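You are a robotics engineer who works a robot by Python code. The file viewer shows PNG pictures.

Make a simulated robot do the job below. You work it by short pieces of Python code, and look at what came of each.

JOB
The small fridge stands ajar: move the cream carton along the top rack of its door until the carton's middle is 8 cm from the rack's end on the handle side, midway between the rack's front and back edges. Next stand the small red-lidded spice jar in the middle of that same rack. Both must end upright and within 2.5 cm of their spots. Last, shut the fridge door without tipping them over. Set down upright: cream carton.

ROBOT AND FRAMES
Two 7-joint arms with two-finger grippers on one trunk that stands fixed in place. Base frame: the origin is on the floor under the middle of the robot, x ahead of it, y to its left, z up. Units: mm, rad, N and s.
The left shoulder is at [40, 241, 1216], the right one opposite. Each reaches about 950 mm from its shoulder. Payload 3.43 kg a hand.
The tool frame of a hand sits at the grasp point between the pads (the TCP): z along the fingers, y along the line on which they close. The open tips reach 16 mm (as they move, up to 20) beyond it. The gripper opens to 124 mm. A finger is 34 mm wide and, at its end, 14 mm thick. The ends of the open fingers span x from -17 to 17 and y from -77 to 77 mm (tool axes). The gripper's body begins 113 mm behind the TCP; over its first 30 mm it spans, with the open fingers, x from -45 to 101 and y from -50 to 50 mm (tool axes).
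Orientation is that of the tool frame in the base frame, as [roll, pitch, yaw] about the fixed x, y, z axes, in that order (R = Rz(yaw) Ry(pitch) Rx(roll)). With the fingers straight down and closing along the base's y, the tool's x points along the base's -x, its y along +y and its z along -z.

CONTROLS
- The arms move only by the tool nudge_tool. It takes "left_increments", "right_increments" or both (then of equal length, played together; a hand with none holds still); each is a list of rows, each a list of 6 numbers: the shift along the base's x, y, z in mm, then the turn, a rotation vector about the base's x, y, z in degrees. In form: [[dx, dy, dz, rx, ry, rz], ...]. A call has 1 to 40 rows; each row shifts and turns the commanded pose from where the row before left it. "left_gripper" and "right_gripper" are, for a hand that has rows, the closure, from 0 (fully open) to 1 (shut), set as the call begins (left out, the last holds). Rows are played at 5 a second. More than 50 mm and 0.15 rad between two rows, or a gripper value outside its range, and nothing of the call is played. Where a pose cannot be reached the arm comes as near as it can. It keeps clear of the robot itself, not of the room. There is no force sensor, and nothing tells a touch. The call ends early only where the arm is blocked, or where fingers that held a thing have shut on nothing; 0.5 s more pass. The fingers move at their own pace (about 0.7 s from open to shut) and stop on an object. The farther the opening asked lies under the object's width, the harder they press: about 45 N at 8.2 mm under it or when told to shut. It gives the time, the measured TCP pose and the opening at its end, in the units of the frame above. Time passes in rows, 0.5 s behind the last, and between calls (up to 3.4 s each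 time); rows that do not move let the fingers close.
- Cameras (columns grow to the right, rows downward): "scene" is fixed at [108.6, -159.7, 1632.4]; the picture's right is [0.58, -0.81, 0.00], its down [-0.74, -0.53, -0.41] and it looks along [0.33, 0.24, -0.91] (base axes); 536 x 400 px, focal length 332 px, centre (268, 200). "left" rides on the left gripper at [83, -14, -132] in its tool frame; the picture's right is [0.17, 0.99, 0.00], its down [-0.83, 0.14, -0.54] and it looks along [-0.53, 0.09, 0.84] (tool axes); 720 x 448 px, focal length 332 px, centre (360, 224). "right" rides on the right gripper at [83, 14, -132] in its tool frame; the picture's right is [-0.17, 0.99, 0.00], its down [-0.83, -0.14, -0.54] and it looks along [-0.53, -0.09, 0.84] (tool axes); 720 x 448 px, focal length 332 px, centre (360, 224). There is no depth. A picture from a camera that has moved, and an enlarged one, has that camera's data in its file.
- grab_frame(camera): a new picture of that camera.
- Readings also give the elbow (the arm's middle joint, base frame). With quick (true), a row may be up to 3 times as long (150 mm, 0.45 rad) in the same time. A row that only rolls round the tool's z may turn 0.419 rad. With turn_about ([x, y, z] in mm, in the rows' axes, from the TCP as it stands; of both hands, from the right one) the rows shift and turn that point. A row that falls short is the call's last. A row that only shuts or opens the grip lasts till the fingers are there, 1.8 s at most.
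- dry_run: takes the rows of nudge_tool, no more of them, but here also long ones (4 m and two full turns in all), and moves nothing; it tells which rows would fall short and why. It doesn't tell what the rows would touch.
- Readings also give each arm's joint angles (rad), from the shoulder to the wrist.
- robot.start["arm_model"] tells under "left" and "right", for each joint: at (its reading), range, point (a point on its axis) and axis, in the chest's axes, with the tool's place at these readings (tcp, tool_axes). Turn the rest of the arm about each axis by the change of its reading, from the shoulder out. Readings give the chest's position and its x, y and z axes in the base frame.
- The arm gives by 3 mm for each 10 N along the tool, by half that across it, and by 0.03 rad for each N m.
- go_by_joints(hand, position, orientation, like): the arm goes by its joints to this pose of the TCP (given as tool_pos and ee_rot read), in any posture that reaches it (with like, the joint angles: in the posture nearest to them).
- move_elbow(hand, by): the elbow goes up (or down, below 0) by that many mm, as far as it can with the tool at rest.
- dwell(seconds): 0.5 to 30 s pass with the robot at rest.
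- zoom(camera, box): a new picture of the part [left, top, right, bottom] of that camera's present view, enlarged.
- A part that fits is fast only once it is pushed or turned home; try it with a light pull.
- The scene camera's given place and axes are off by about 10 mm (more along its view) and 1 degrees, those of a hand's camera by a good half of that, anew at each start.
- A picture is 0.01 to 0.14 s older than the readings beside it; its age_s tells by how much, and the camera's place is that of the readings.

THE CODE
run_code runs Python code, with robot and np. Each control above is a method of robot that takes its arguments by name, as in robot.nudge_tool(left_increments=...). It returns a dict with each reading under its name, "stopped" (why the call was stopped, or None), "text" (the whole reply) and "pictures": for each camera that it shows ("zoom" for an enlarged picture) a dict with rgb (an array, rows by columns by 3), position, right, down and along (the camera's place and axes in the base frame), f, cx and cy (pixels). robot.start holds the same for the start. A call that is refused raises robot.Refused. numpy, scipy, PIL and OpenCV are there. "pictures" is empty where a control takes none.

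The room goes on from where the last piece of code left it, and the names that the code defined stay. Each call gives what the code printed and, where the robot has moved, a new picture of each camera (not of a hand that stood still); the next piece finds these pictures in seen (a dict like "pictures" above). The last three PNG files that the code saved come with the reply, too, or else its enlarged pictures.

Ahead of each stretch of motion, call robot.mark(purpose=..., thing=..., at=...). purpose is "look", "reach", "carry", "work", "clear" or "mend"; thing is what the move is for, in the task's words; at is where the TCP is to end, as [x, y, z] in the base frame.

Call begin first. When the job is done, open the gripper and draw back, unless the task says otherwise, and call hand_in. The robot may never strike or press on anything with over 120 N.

Request:
begin()

```text
The code runs in /workdir/runs/start0.
t: 0.0
left_tool_pos: [364.5, 198.2, 1195.1]
left_ee_rot: [-3.14, 0.0, -3.141]
left_opening: 124.2
left_joint angles: [2.028, 0.873, -1.395, 2.121, -1.892, 2.334, -2.653]
left_elbow: [268.3, 500.9, 1334.6]
right_tool_pos: [322.7, -109.5, 1195.7]
right_ee_rot: [3.138, -0.001, 3.14]
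right_opening: 124.0
right_joint angles: [2.107, 0.646, -1.417, 2.162, -1.663, 2.105, -2.265]
right_elbow: [303.6, -436.5, 1378.1]
chest position: [0.5, -0.1, 1215.4]
chest axes: [[1.0, 0.0, 0.0], [0.0, 1.0, 0.0], [0.0, 0.0, 1.0]]
at 0 s; pictures: scene, right, left
```

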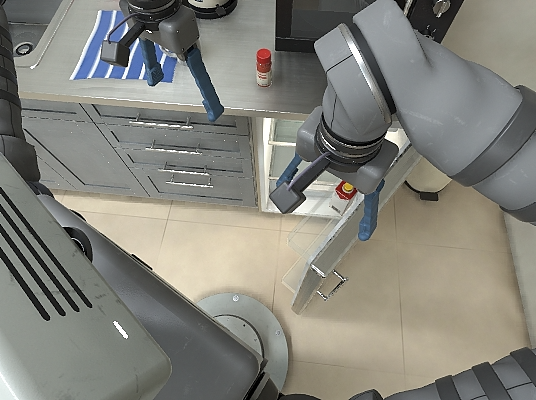

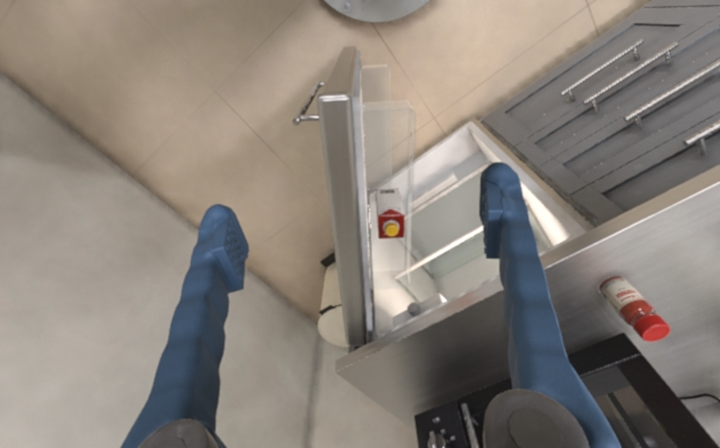

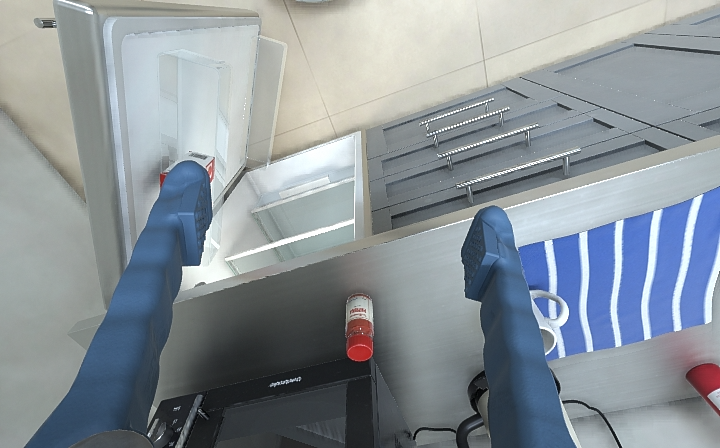

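```python
from PIL import Image
import numpy as np
S=robot.start
print(S.keys())
for k,p in S['pictures'].items():
    print(k,{a:(np.round(b,4).tolist() if a!='rgb' else b.shape) for a,b in p.items()})
print(S['arm_model'])
z1=robot.zoom(camera='scene',box=[240,110,450,330])
z2=robot.zoom(camera='right',box=[270,20,500,380])
z3=robot.zoom(camera='left',box=[20,0,400,330])
```

```text
dict_keys(['stopped', 'text', 't', 'left_tool_pos', 'left_ee_rot', 'left_opening', 'left_joint angles', 'left_elbow', 'right_tool_pos', 'right_ee_rot', 'right_opening', 'right_joint angles', 'right_elbow', 'chest position', 'chest axes', 'pictures', 'arm_model'])
scene {'position': [108.6, -159.7, 1632.4], 'right': [0.5823, -0.813, 0.0], 'down': [-0.7423, -0.5317, -0.4077], 'along': [0.3314, 0.2374, -0.9131], 'f': 331.6, 'cx': 268.0, 'cy': 200.0, 'age_s': 0.091, 'rgb': (400, 536, 3)}
right {'position': [238.0, -94.1, 1328.6], 'right': [0.1667, 0.986, 0.0028], 'down': [0.8308, -0.142, 0.5382], 'along': [0.5311, -0.0874, -0.8428], 'f': 332.2, 'cx': 360.0, 'cy': 224.0, 'age_s': 0.031, 'rgb': (448, 720, 3)}
left {'position': [282.6, 187.0, 1327.1], 'right': [-0.167, 0.9859, -0.0009], 'down': [0.8306, 0.1412, 0.5386], 'along': [0.5312, 0.0893, -0.8426], 'f': 332.2, 'cx': 360.0, 'cy': 224.0, 'age_s': 0.042, 'rgb': (448, 720, 3)}
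{'left': {'at': [2.0272, 0.87319, -1.39487, 2.12092, -1.89106, 2.33403, -2.65307], 'range': [[-1.15192, 2.96706], [-0.40143, 2.56563], [-2.56563, 2.56563], [0.03491, 2.51327], [-2.86234, 2.86234], [-2.86234, 2.86234], [-3.00197, 3.00197]], 'point': [[40.0, 168.3, 0.0], [40.0, 241.2, 0.0], [103.4, 325.5, 31.1], [269.9, 502.2, 119.0], [317.5, 412.2, 163.2], [365.0, 199.6, 224.2], [365.0, 199.5, 169.2]], 'axis': [[0.0, -1.0, 0.0], [-0.4408, 0.0, 0.8976], [-0.5766, -0.7664, -0.2831], [0.5544, -0.1125, -0.8246], [-0.2102, 0.9398, -0.2695], [0.4056, 0.7659, 0.4989], [0.0005, 0.0015, 1.0]], 'slides': [False, False, False, False, False, False, False], 'tcp': [364.9, 199.2, -20.8], 'tool_axes': [[-1.0, -0.0014, 0.0005], [-0.0014, 1.0, -0.0015], [-0.0005, -0.0015, -1.0]]}, 'right': {'at': [2.10696, 0.64577, -1.41756, 2.16334, -1.664, 2.10539, -2.26544], 'range': [[-1.15192, 2.96706], [-0.40143, 2.56563], [-2.56563, 2.56563], [0.03491, 2.51327], [-2.86234, 2.86234], [-2.86234, 2.86234], [-3.00197, 3.00197]], 'point': [[40.0, -168.4, 0.0], [40.0, -241.3, 0.0], [115.4, -307.4, 44.8], [305.0, -437.0, 163.0], [327.8, -333.3, 195.4], [322.4, -109.2, 225.5], [322.4, -109.1, 170.5]], 'axis': [[0.0, -1.0, 0.0], [0.5108, 0.0, -0.8597], [0.6866, -0.6018, 0.408], [-0.5838, -0.1219, 0.8027], [-0.0239, 0.9908, 0.1331], [-0.6647, 0.5558, -0.4993], [-0.0002, 0.0012, -1.0]], 'slides': [False, False, False, False, False, False, False], 'tcp': [322.3, -108.9, -19.5], 'tool_axes': [[-1.0, 0.0013, 0.0002], [0.0013, 1.0, 0.0012], [-0.0002, 0.0012, -1.0]]}}
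at 0 s; pictures: 002_zoom.png, 003_zoom.png, 004_zoom.png
```

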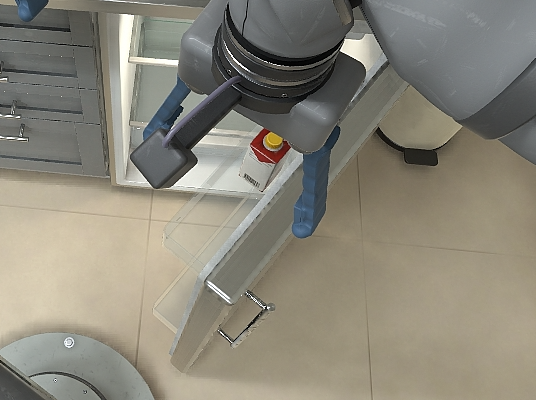

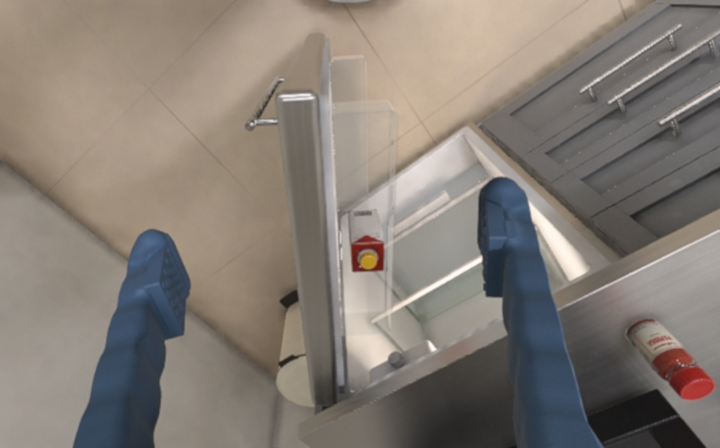

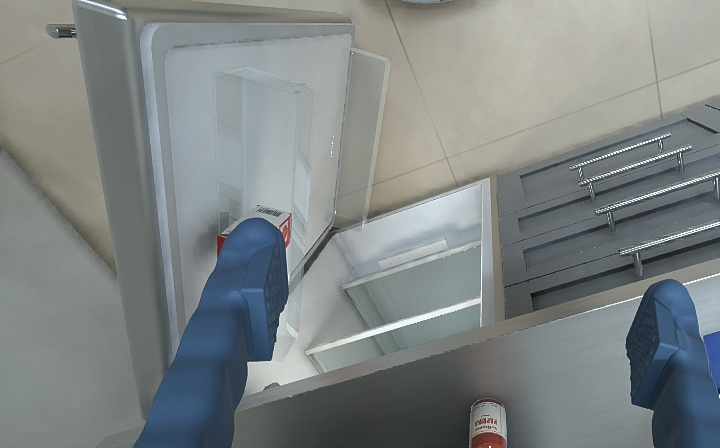

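```python
def ray(p,u,v):
    d=np.array(p['along'])+np.array(p['right'])*(u-p['cx'])/p['f']+np.array(p['down'])*(v-p['cy'])/p['f']
    return np.array(p['position'],float),d/np.linalg.norm(d)
def tri(*obs):
    A=np.zeros((3,3));b=np.zeros(3);rs=[]
    for p,u,v in obs:
        o,d=ray(p,u,v);M=np.eye(3)-np.outer(d,d);A+=M;b+=M@o;rs.append((o,M))
    x=np.linalg.solve(A,b)
    return np.round(x,1),[round(float(np.linalg.norm(M@(x-o))),1) for o,M in rs]
def onz(p,u,v,z):
    o,d=ray(p,u,v);return np.round(o+d*(z-o[2])/d[2],1)
def proj(p,x):
    r=np.array(x,float)-np.array(p['position']);w=r@np.array(p['along'])
    return np.round([p['cx']+p['f']*(r@np.array(p['right']))/w,p['cy']+p['f']*(r@np.array(p['down']))/w],1)
def Z(cam,box):
    return robot.zoom(camera=cam,box=box)['pictures']['zoom']
def info(p): print({a:(np.round(b,4).tolist() if a!='rgb' else b.shape) for a,b in p.items()})
a1=Z('scene',[270,165,400,325]);a2=Z('right',[310,80,450,250]);a3=Z('left',[80,20,300,210])
for a in (a1,a2,a3): info(a)
```

```text
{'position': [108.6, -159.7, 1632.4], 'right': [0.5823, -0.813, 0.0], 'down': [-0.7423, -0.5317, -0.4077], 'along': [0.3314, 0.2374, -0.9131], 'f': 829.1, 'cx': 100.5, 'cy': 87.5, 'age_s': 0.091, 'rgb': (400, 536, 3)}
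{'position': [238.0, -94.1, 1328.6], 'right': [0.1667, 0.986, 0.0028], 'down': [0.8308, -0.142, 0.5382], 'along': [0.5311, -0.0874, -0.8428], 'f': 875.5, 'cx': 307.3, 'cy': 379.5, 'age_s': 0.031, 'rgb': (448, 720, 3)}
{'position': [282.6, 187.0, 1327.1], 'right': [-0.167, 0.9859, -0.0009], 'down': [0.8306, 0.1412, 0.5386], 'along': [0.5312, 0.0893, -0.8426], 'f': 783.3, 'cx': 760.8, 'cy': 481.0, 'age_s': 0.042, 'rgb': (448, 720, 3)}
at 0 s; pictures: 005_zoom.png, 006_zoom.png, 007_zoom.png
```

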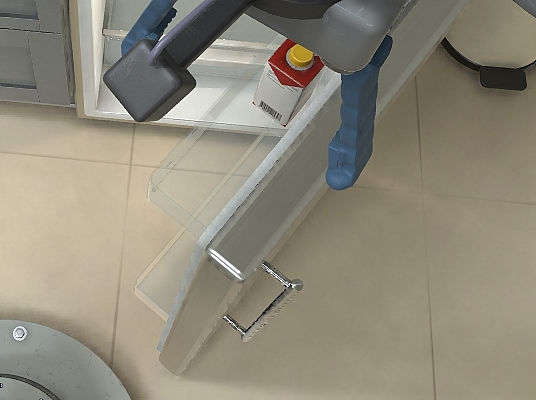

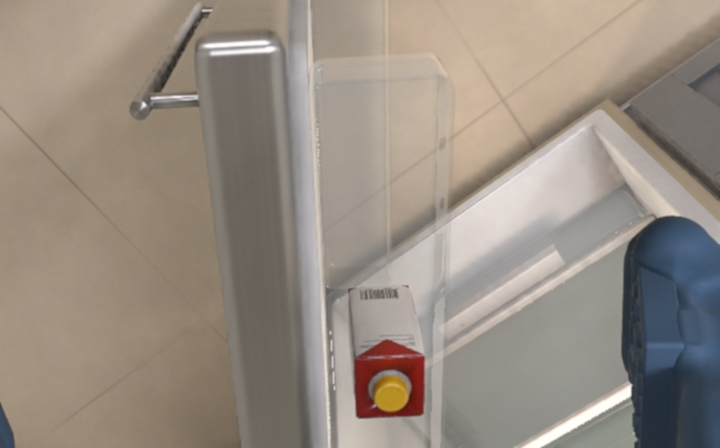

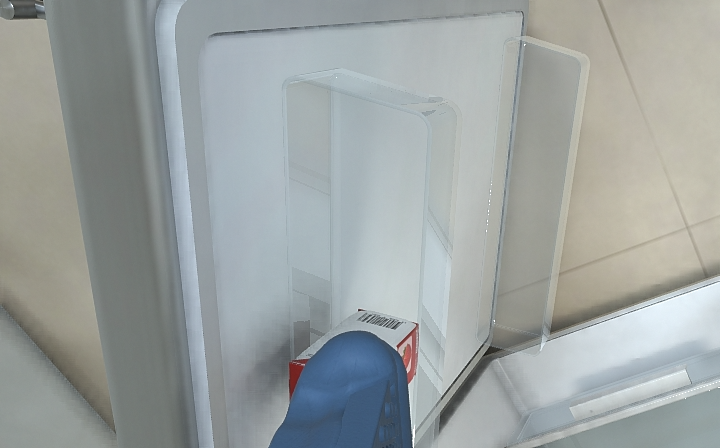

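```python
import cv2
def enh(p,name,clip=4,scale=1.5):
    im=p['rgb'].astype(np.uint8)
    lab=cv2.cvtColor(im,cv2.COLOR_RGB2LAB)
    lab[...,0]=cv2.createCLAHE(clipLimit=clip,tileGridSize=(3,3)).apply(lab[...,0])
    im=cv2.cvtColor(lab,cv2.COLOR_LAB2RGB)
    im=cv2.resize(im,None,fx=scale,fy=scale,interpolation=cv2.INTER_CUBIC)
    Image.fromarray(im).save(name)
    q=dict(p);q['f']=p['f']*scale;q['cx']=p['cx']*scale;q['cy']=p['cy']*scale;q['rgb']=im
    return q
b1=enh(Z('scene',[275,175,365,285]),'b1.png',scale=2)
b2=enh(Z('right',[335,170,445,360]),'b2.png',scale=2,clip=2)
b3=enh(Z('left',[120,150,260,315]),'b3.png',scale=2,clip=2)
```

```text
at 0 s; pictures: b1.png, b2.png, b3.png
```

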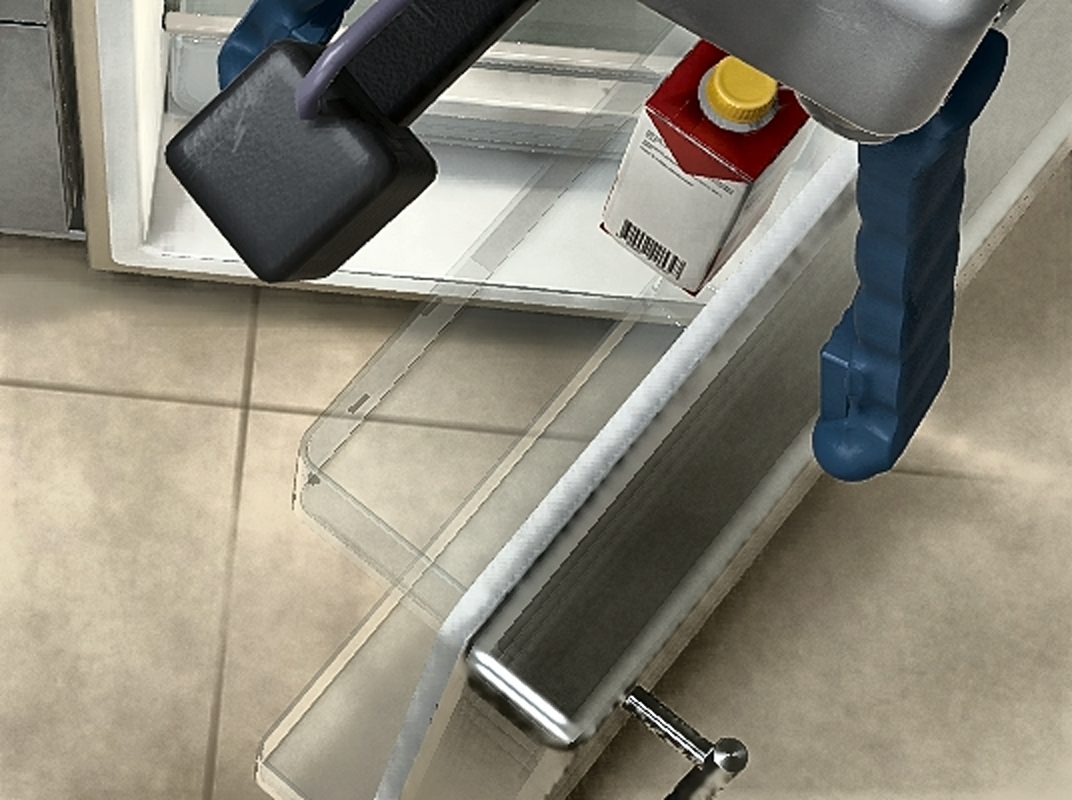

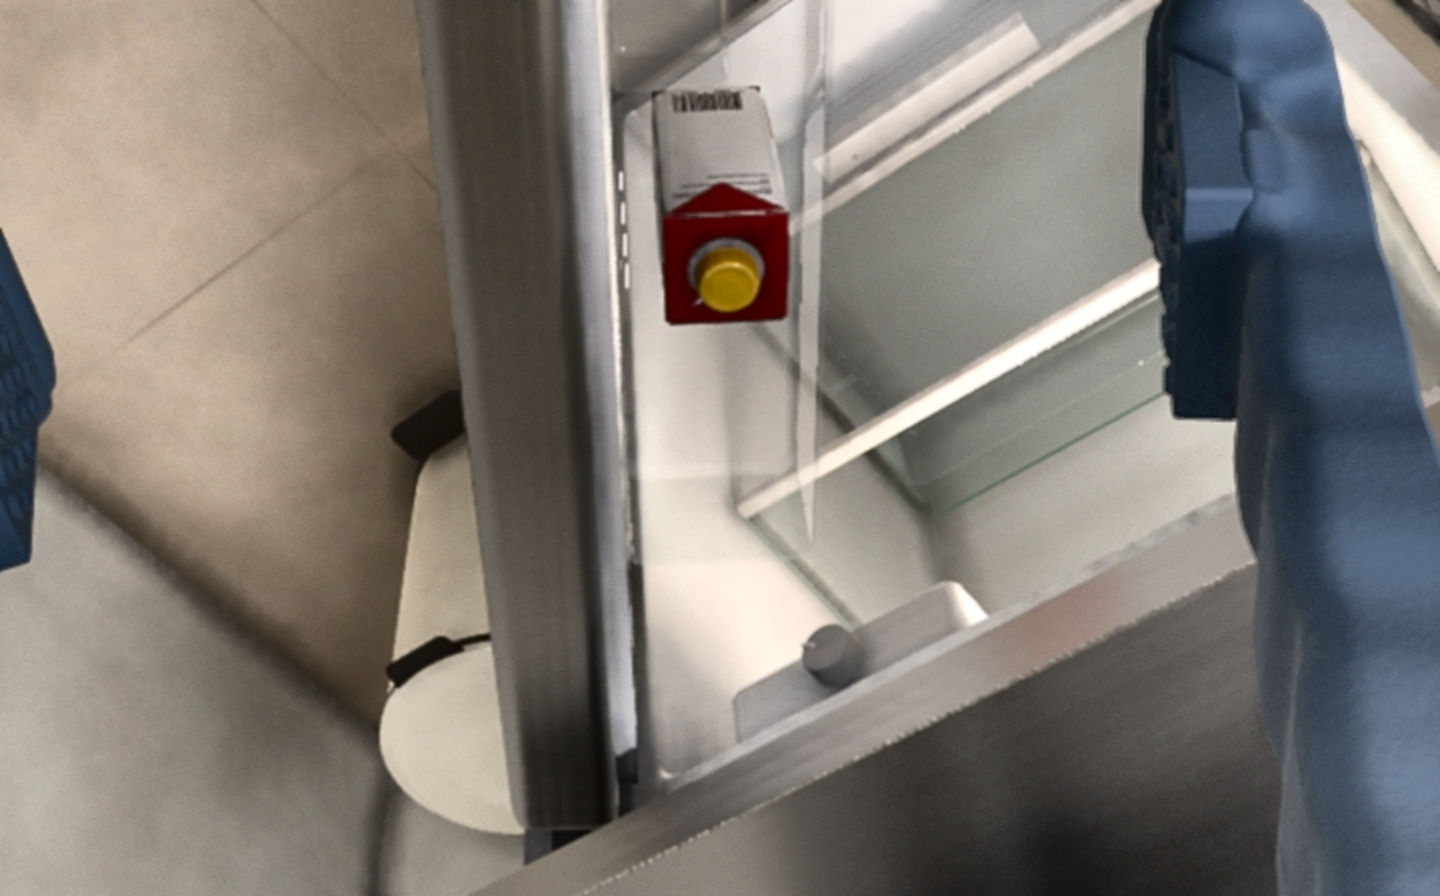

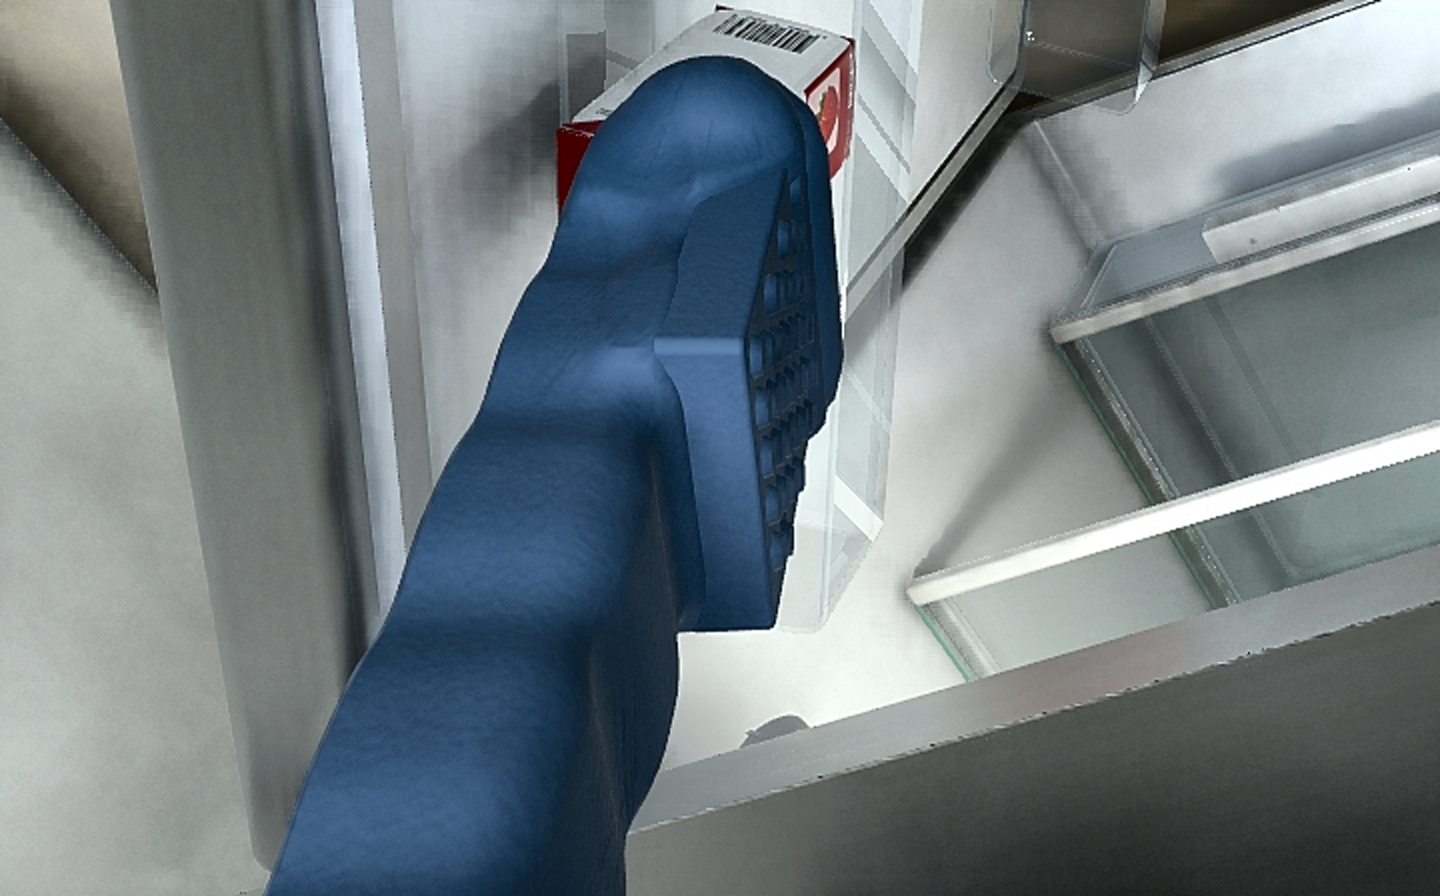

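```python
P=S['pictures'];sc,rc,lc=P['scene'],P['right'],P['left']
print('c bot front',tri((b1,601,228),(b2,760,87),(b3,854,39)),tri((b2,760,87),(b3,854,39)))
print('c bot door',tri((b1,694,295),(b2,653,93),(b3,716,7)),tri((b2,653,93),(b3,716,7)))
print('c top near door',tri((b1,753,182),(b2,663,214),(b3,558,126)),tri((b2,663,214),(b3,558,126)))
print('c top near front',tri((b1,646,106),(b2,788,211)))
print('cap',tri((b1,745,85),(b2,729,285)))
print('handle top',tri((b1,731,753),(a2,139,110)))
print('shelf corner',tri((b2,742,512),(b3,912,595)))
print('rack top near door',tri((a2,316,66),(a3,284,82)))
print('rack top near front',tri((a2,452,85),(a3,430,117),(b1,300,450)))
print('rack bot near front',tri((a2,436,54),(a3,460,102),(b1,298,512)))
c1=Z('scene',[235,35,295,100]);c2=Z('right',[585,265,685,355]);c3=Z('left',[320,280,400,370])
```

```text
c bot front (array([574.8, -70.1, 661.6]), [18.6, 8.4, 12.6]) (array([575.8, -64.2, 679.3]), [4.4, 4.4])
c bot door (array([ 570. , -120.2,  662.5]), [17.7, 7.9, 12.7]) (array([ 570.4, -113.4,  680.7]), [4.8, 4.8])
c top near door (array([ 566.6, -119.4,  782.1]), [15.0, 6.2, 11.9]) (array([ 567.6, -113.8,  794.3]), [5.2, 5.2])
c top near front (array([501.8, -77.8, 893.3]), [9.3, 9.3])
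cap (array([542.9, -99.7, 868.8]), [9.6, 9.6])
handle top (array([ 383.5, -236.4,  705.1]), [4.9, 4.9])
shelf corner (array([ 953.6, -102.7,  551.2]), [7.0, 7.0])
rack top near door (array([ 379.4, -109.8,  754.5]), [10.7, 10.7])
rack top near front (array([395.3, -28.9, 718.8]), [11.8, 7.6, 17.1])
rack bot near front (array([393.9, -31.8, 641.9]), [12.0, 9.2, 17.0])
at 0 s; pictures: 011_zoom.png, 012_zoom.png, 013_zoom.png
```

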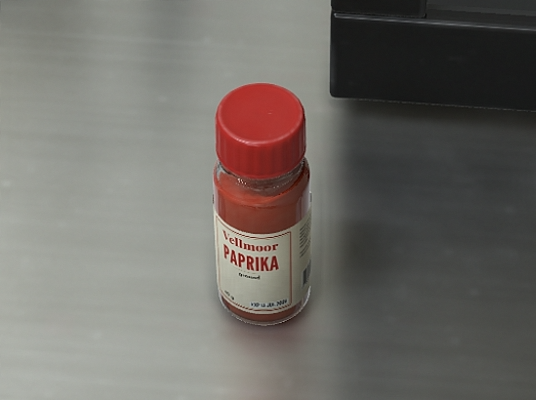

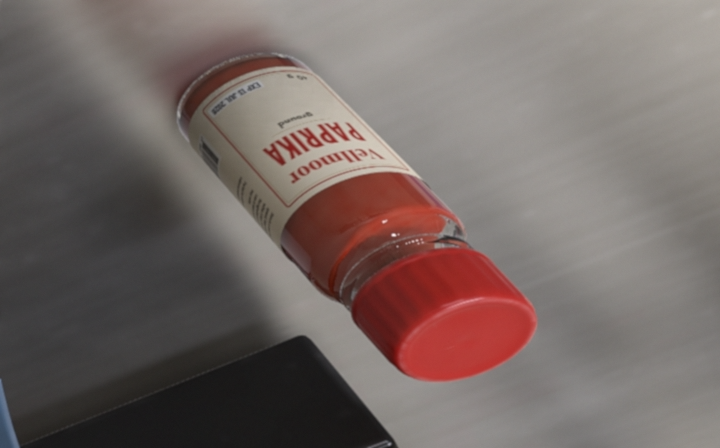

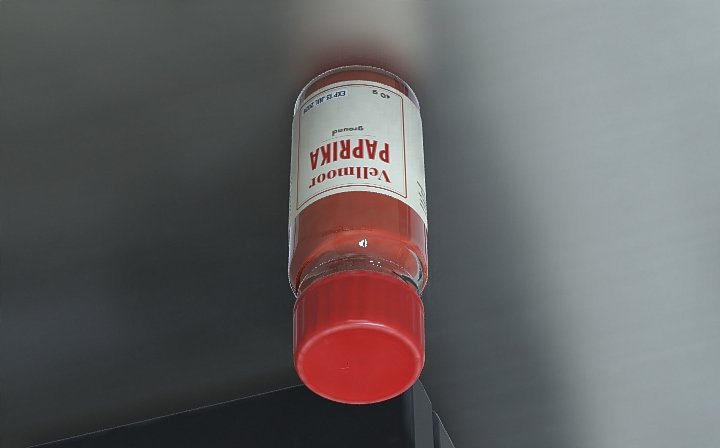

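```python
print('jar top',tri((c1,261,114),(c2,468,341),(c3,360,365)),tri((c2,468,341),(c3,360,365)))
print('jar bot',tri((c1,264,290),(c2,243,103),(c3,357,113)),tri((c2,243,103),(c3,357,113)))
d1=enh(Z('scene',[110,90,300,230]),'d1.png',scale=2,clip=1.5)
d2=enh(Z('right',[420,0,720,190]),'d2.png',scale=2,clip=1.5)
d3=enh(Z('left',[300,50,600,230]),'d3.png',scale=2,clip=1.5)
```

```text
jar top (array([ 663.2,  245.7, 1030.4]), [14.5, 5.6, 13.7]) (array([ 688.8,  256.3, 1020.7]), [4.5, 4.5])
jar bot (array([665.7, 245.8, 933.1]), [17.0, 5.5, 14.3]) (array([689.6, 255.4, 921.9]), [4.0, 4.0])
at 0 s; pictures: d1.png, d2.png, d3.png
```

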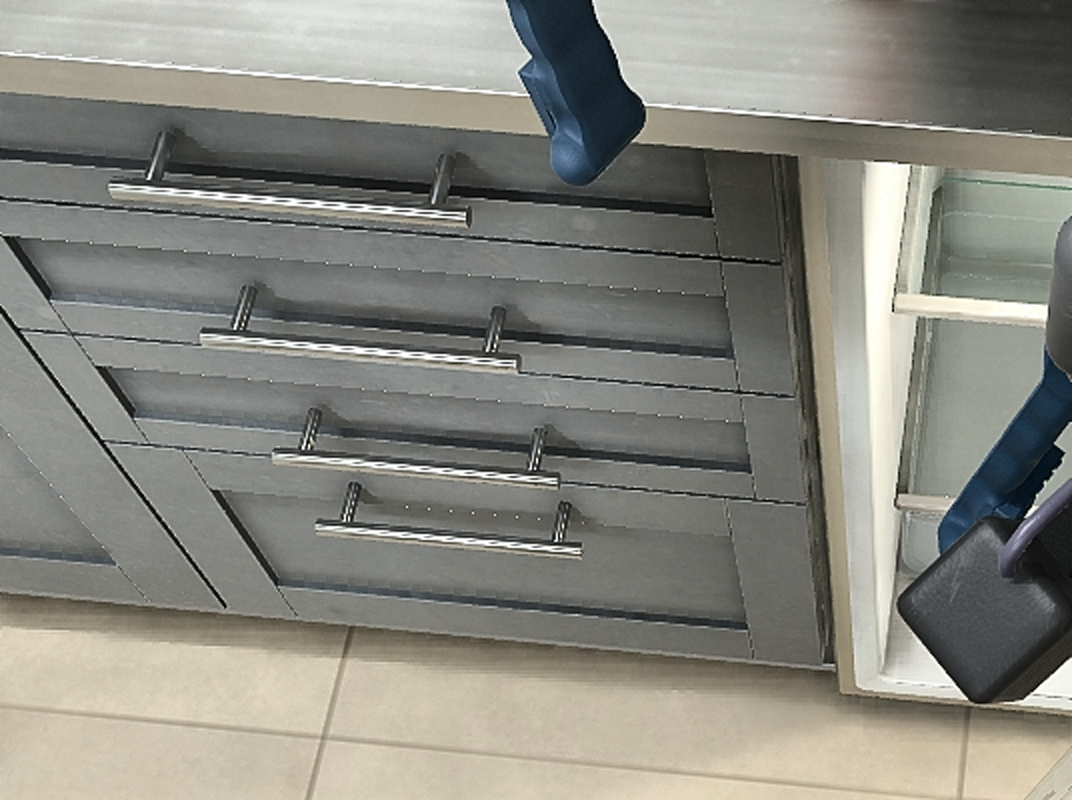

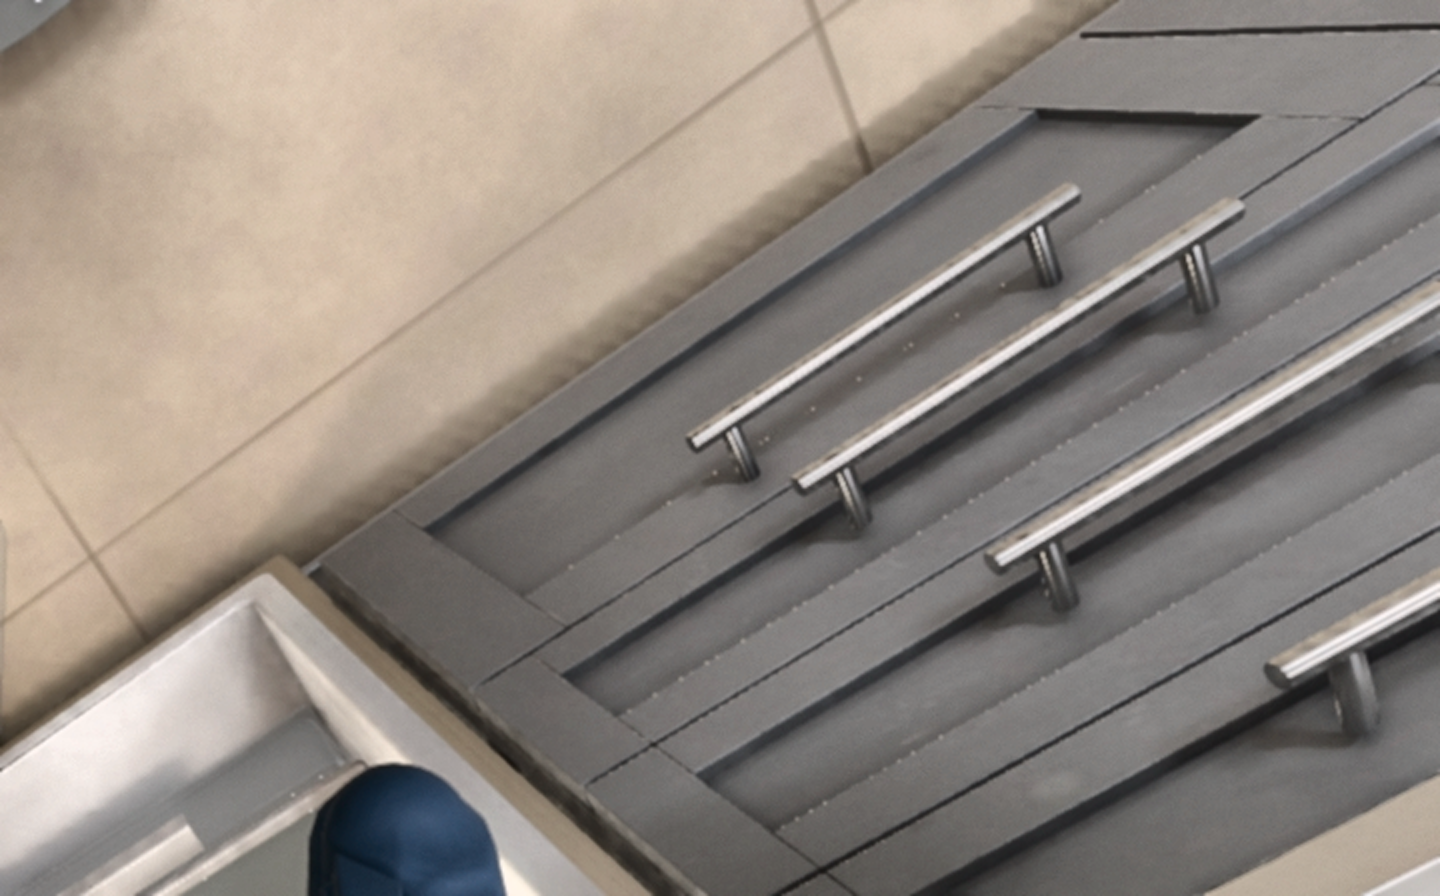

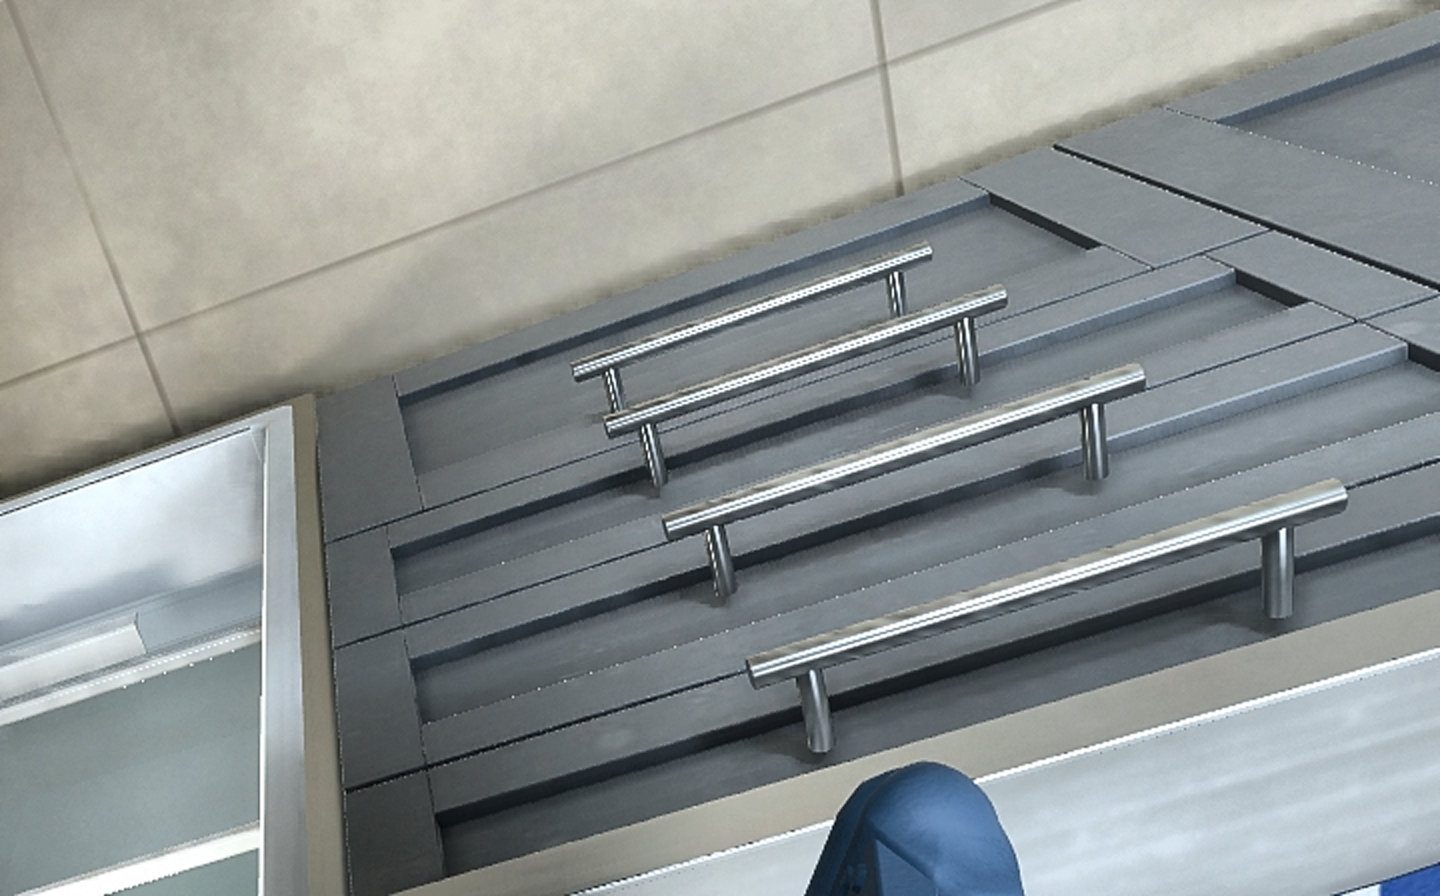

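```python
e1=enh(Z('right',[170,130,550,340]),'e1.png',scale=2,clip=2)
e2=enh(Z('left',[140,130,540,340]),'e2.png',scale=2,clip=2)
e3=enh(Z('left',[20,0,300,175]),'e3.png',scale=2,clip=3)
```

```text
at 0 s; pictures: e1.png, e2.png, e3.png
```

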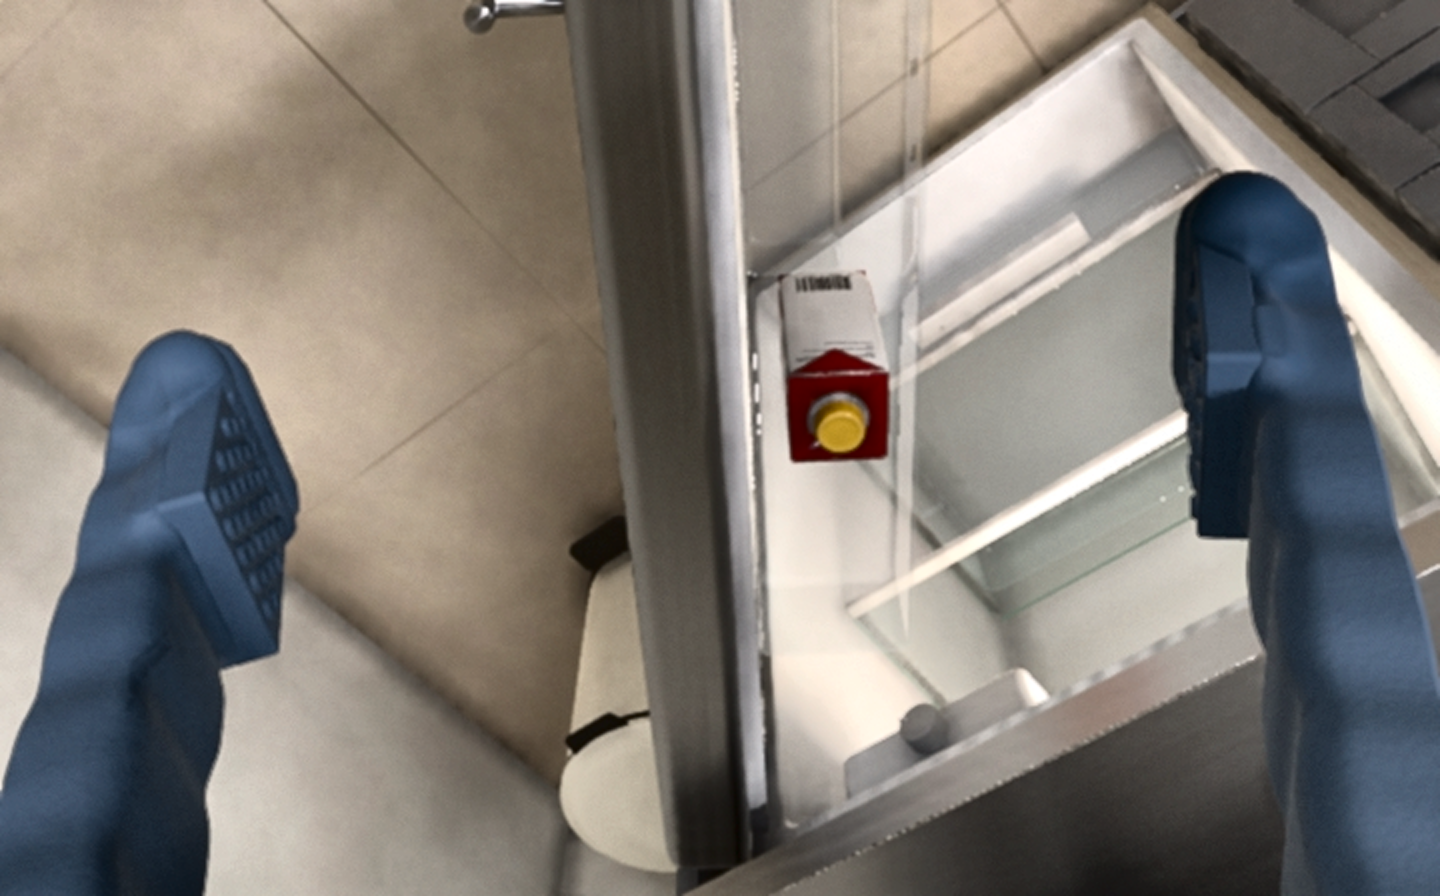

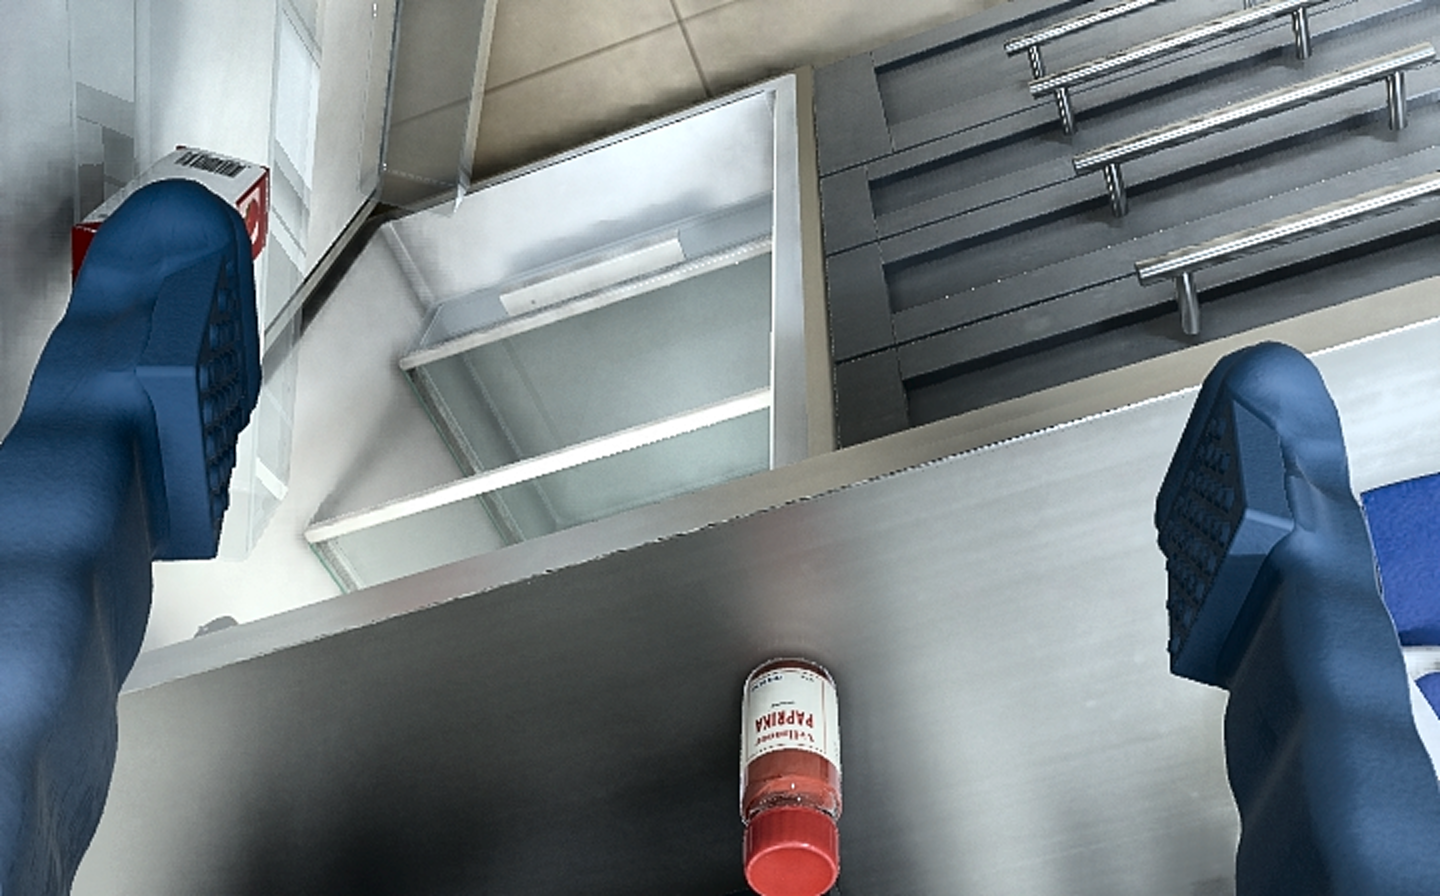

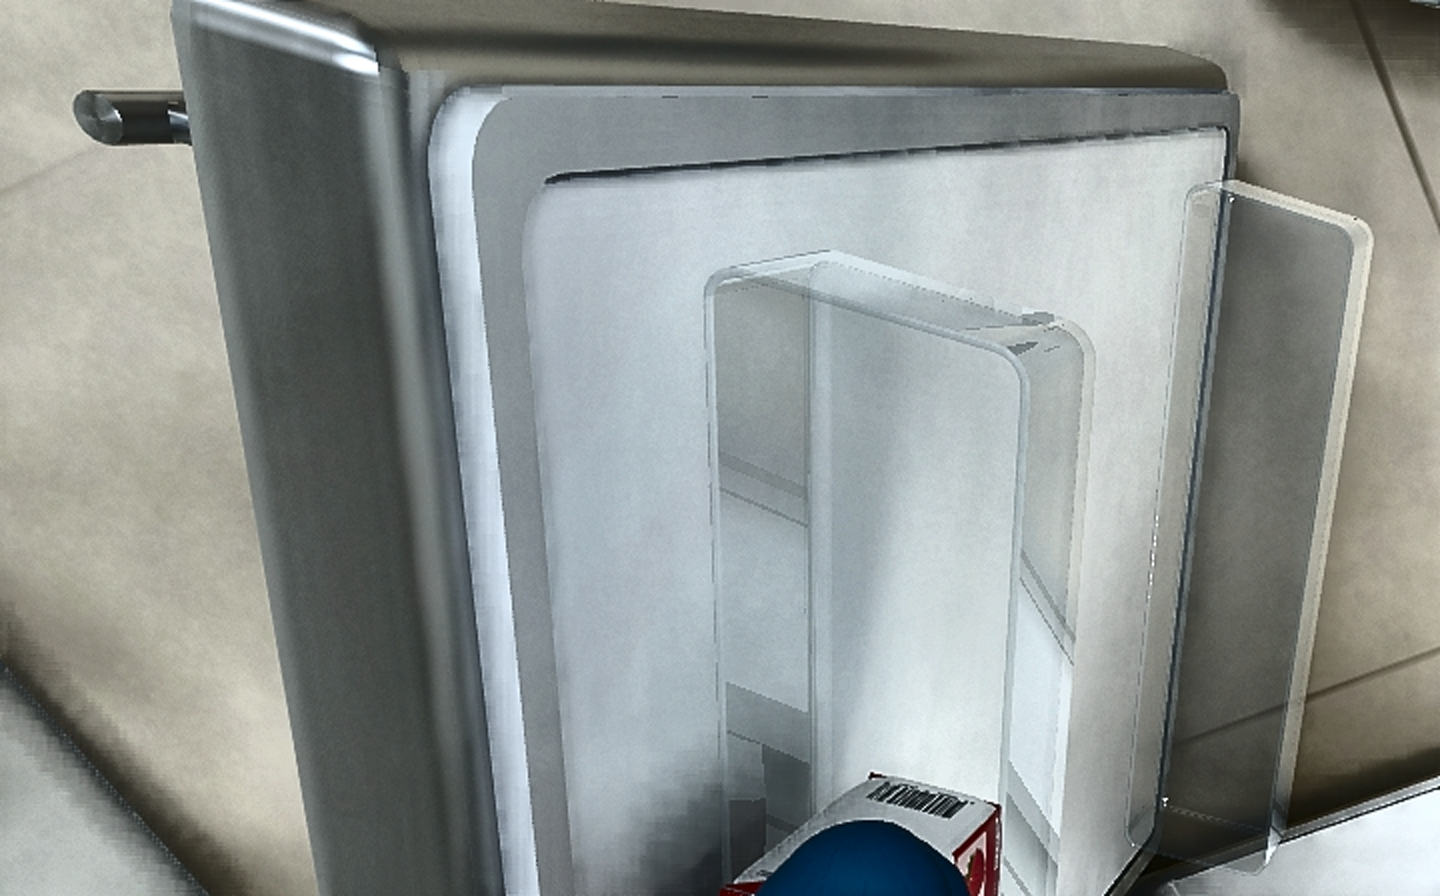

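```python
f1=enh(Z('right',[280,30,440,140]),'f1.png',scale=2,clip=3)
f2=enh(Z('right',[320,250,460,380]),'f2.png',scale=2,clip=3)
f3=enh(Z('scene',[180,220,420,400]),'f3.png',scale=2,clip=2)
```

```text
at 0 s; pictures: f1.png, f2.png, f3.png
```

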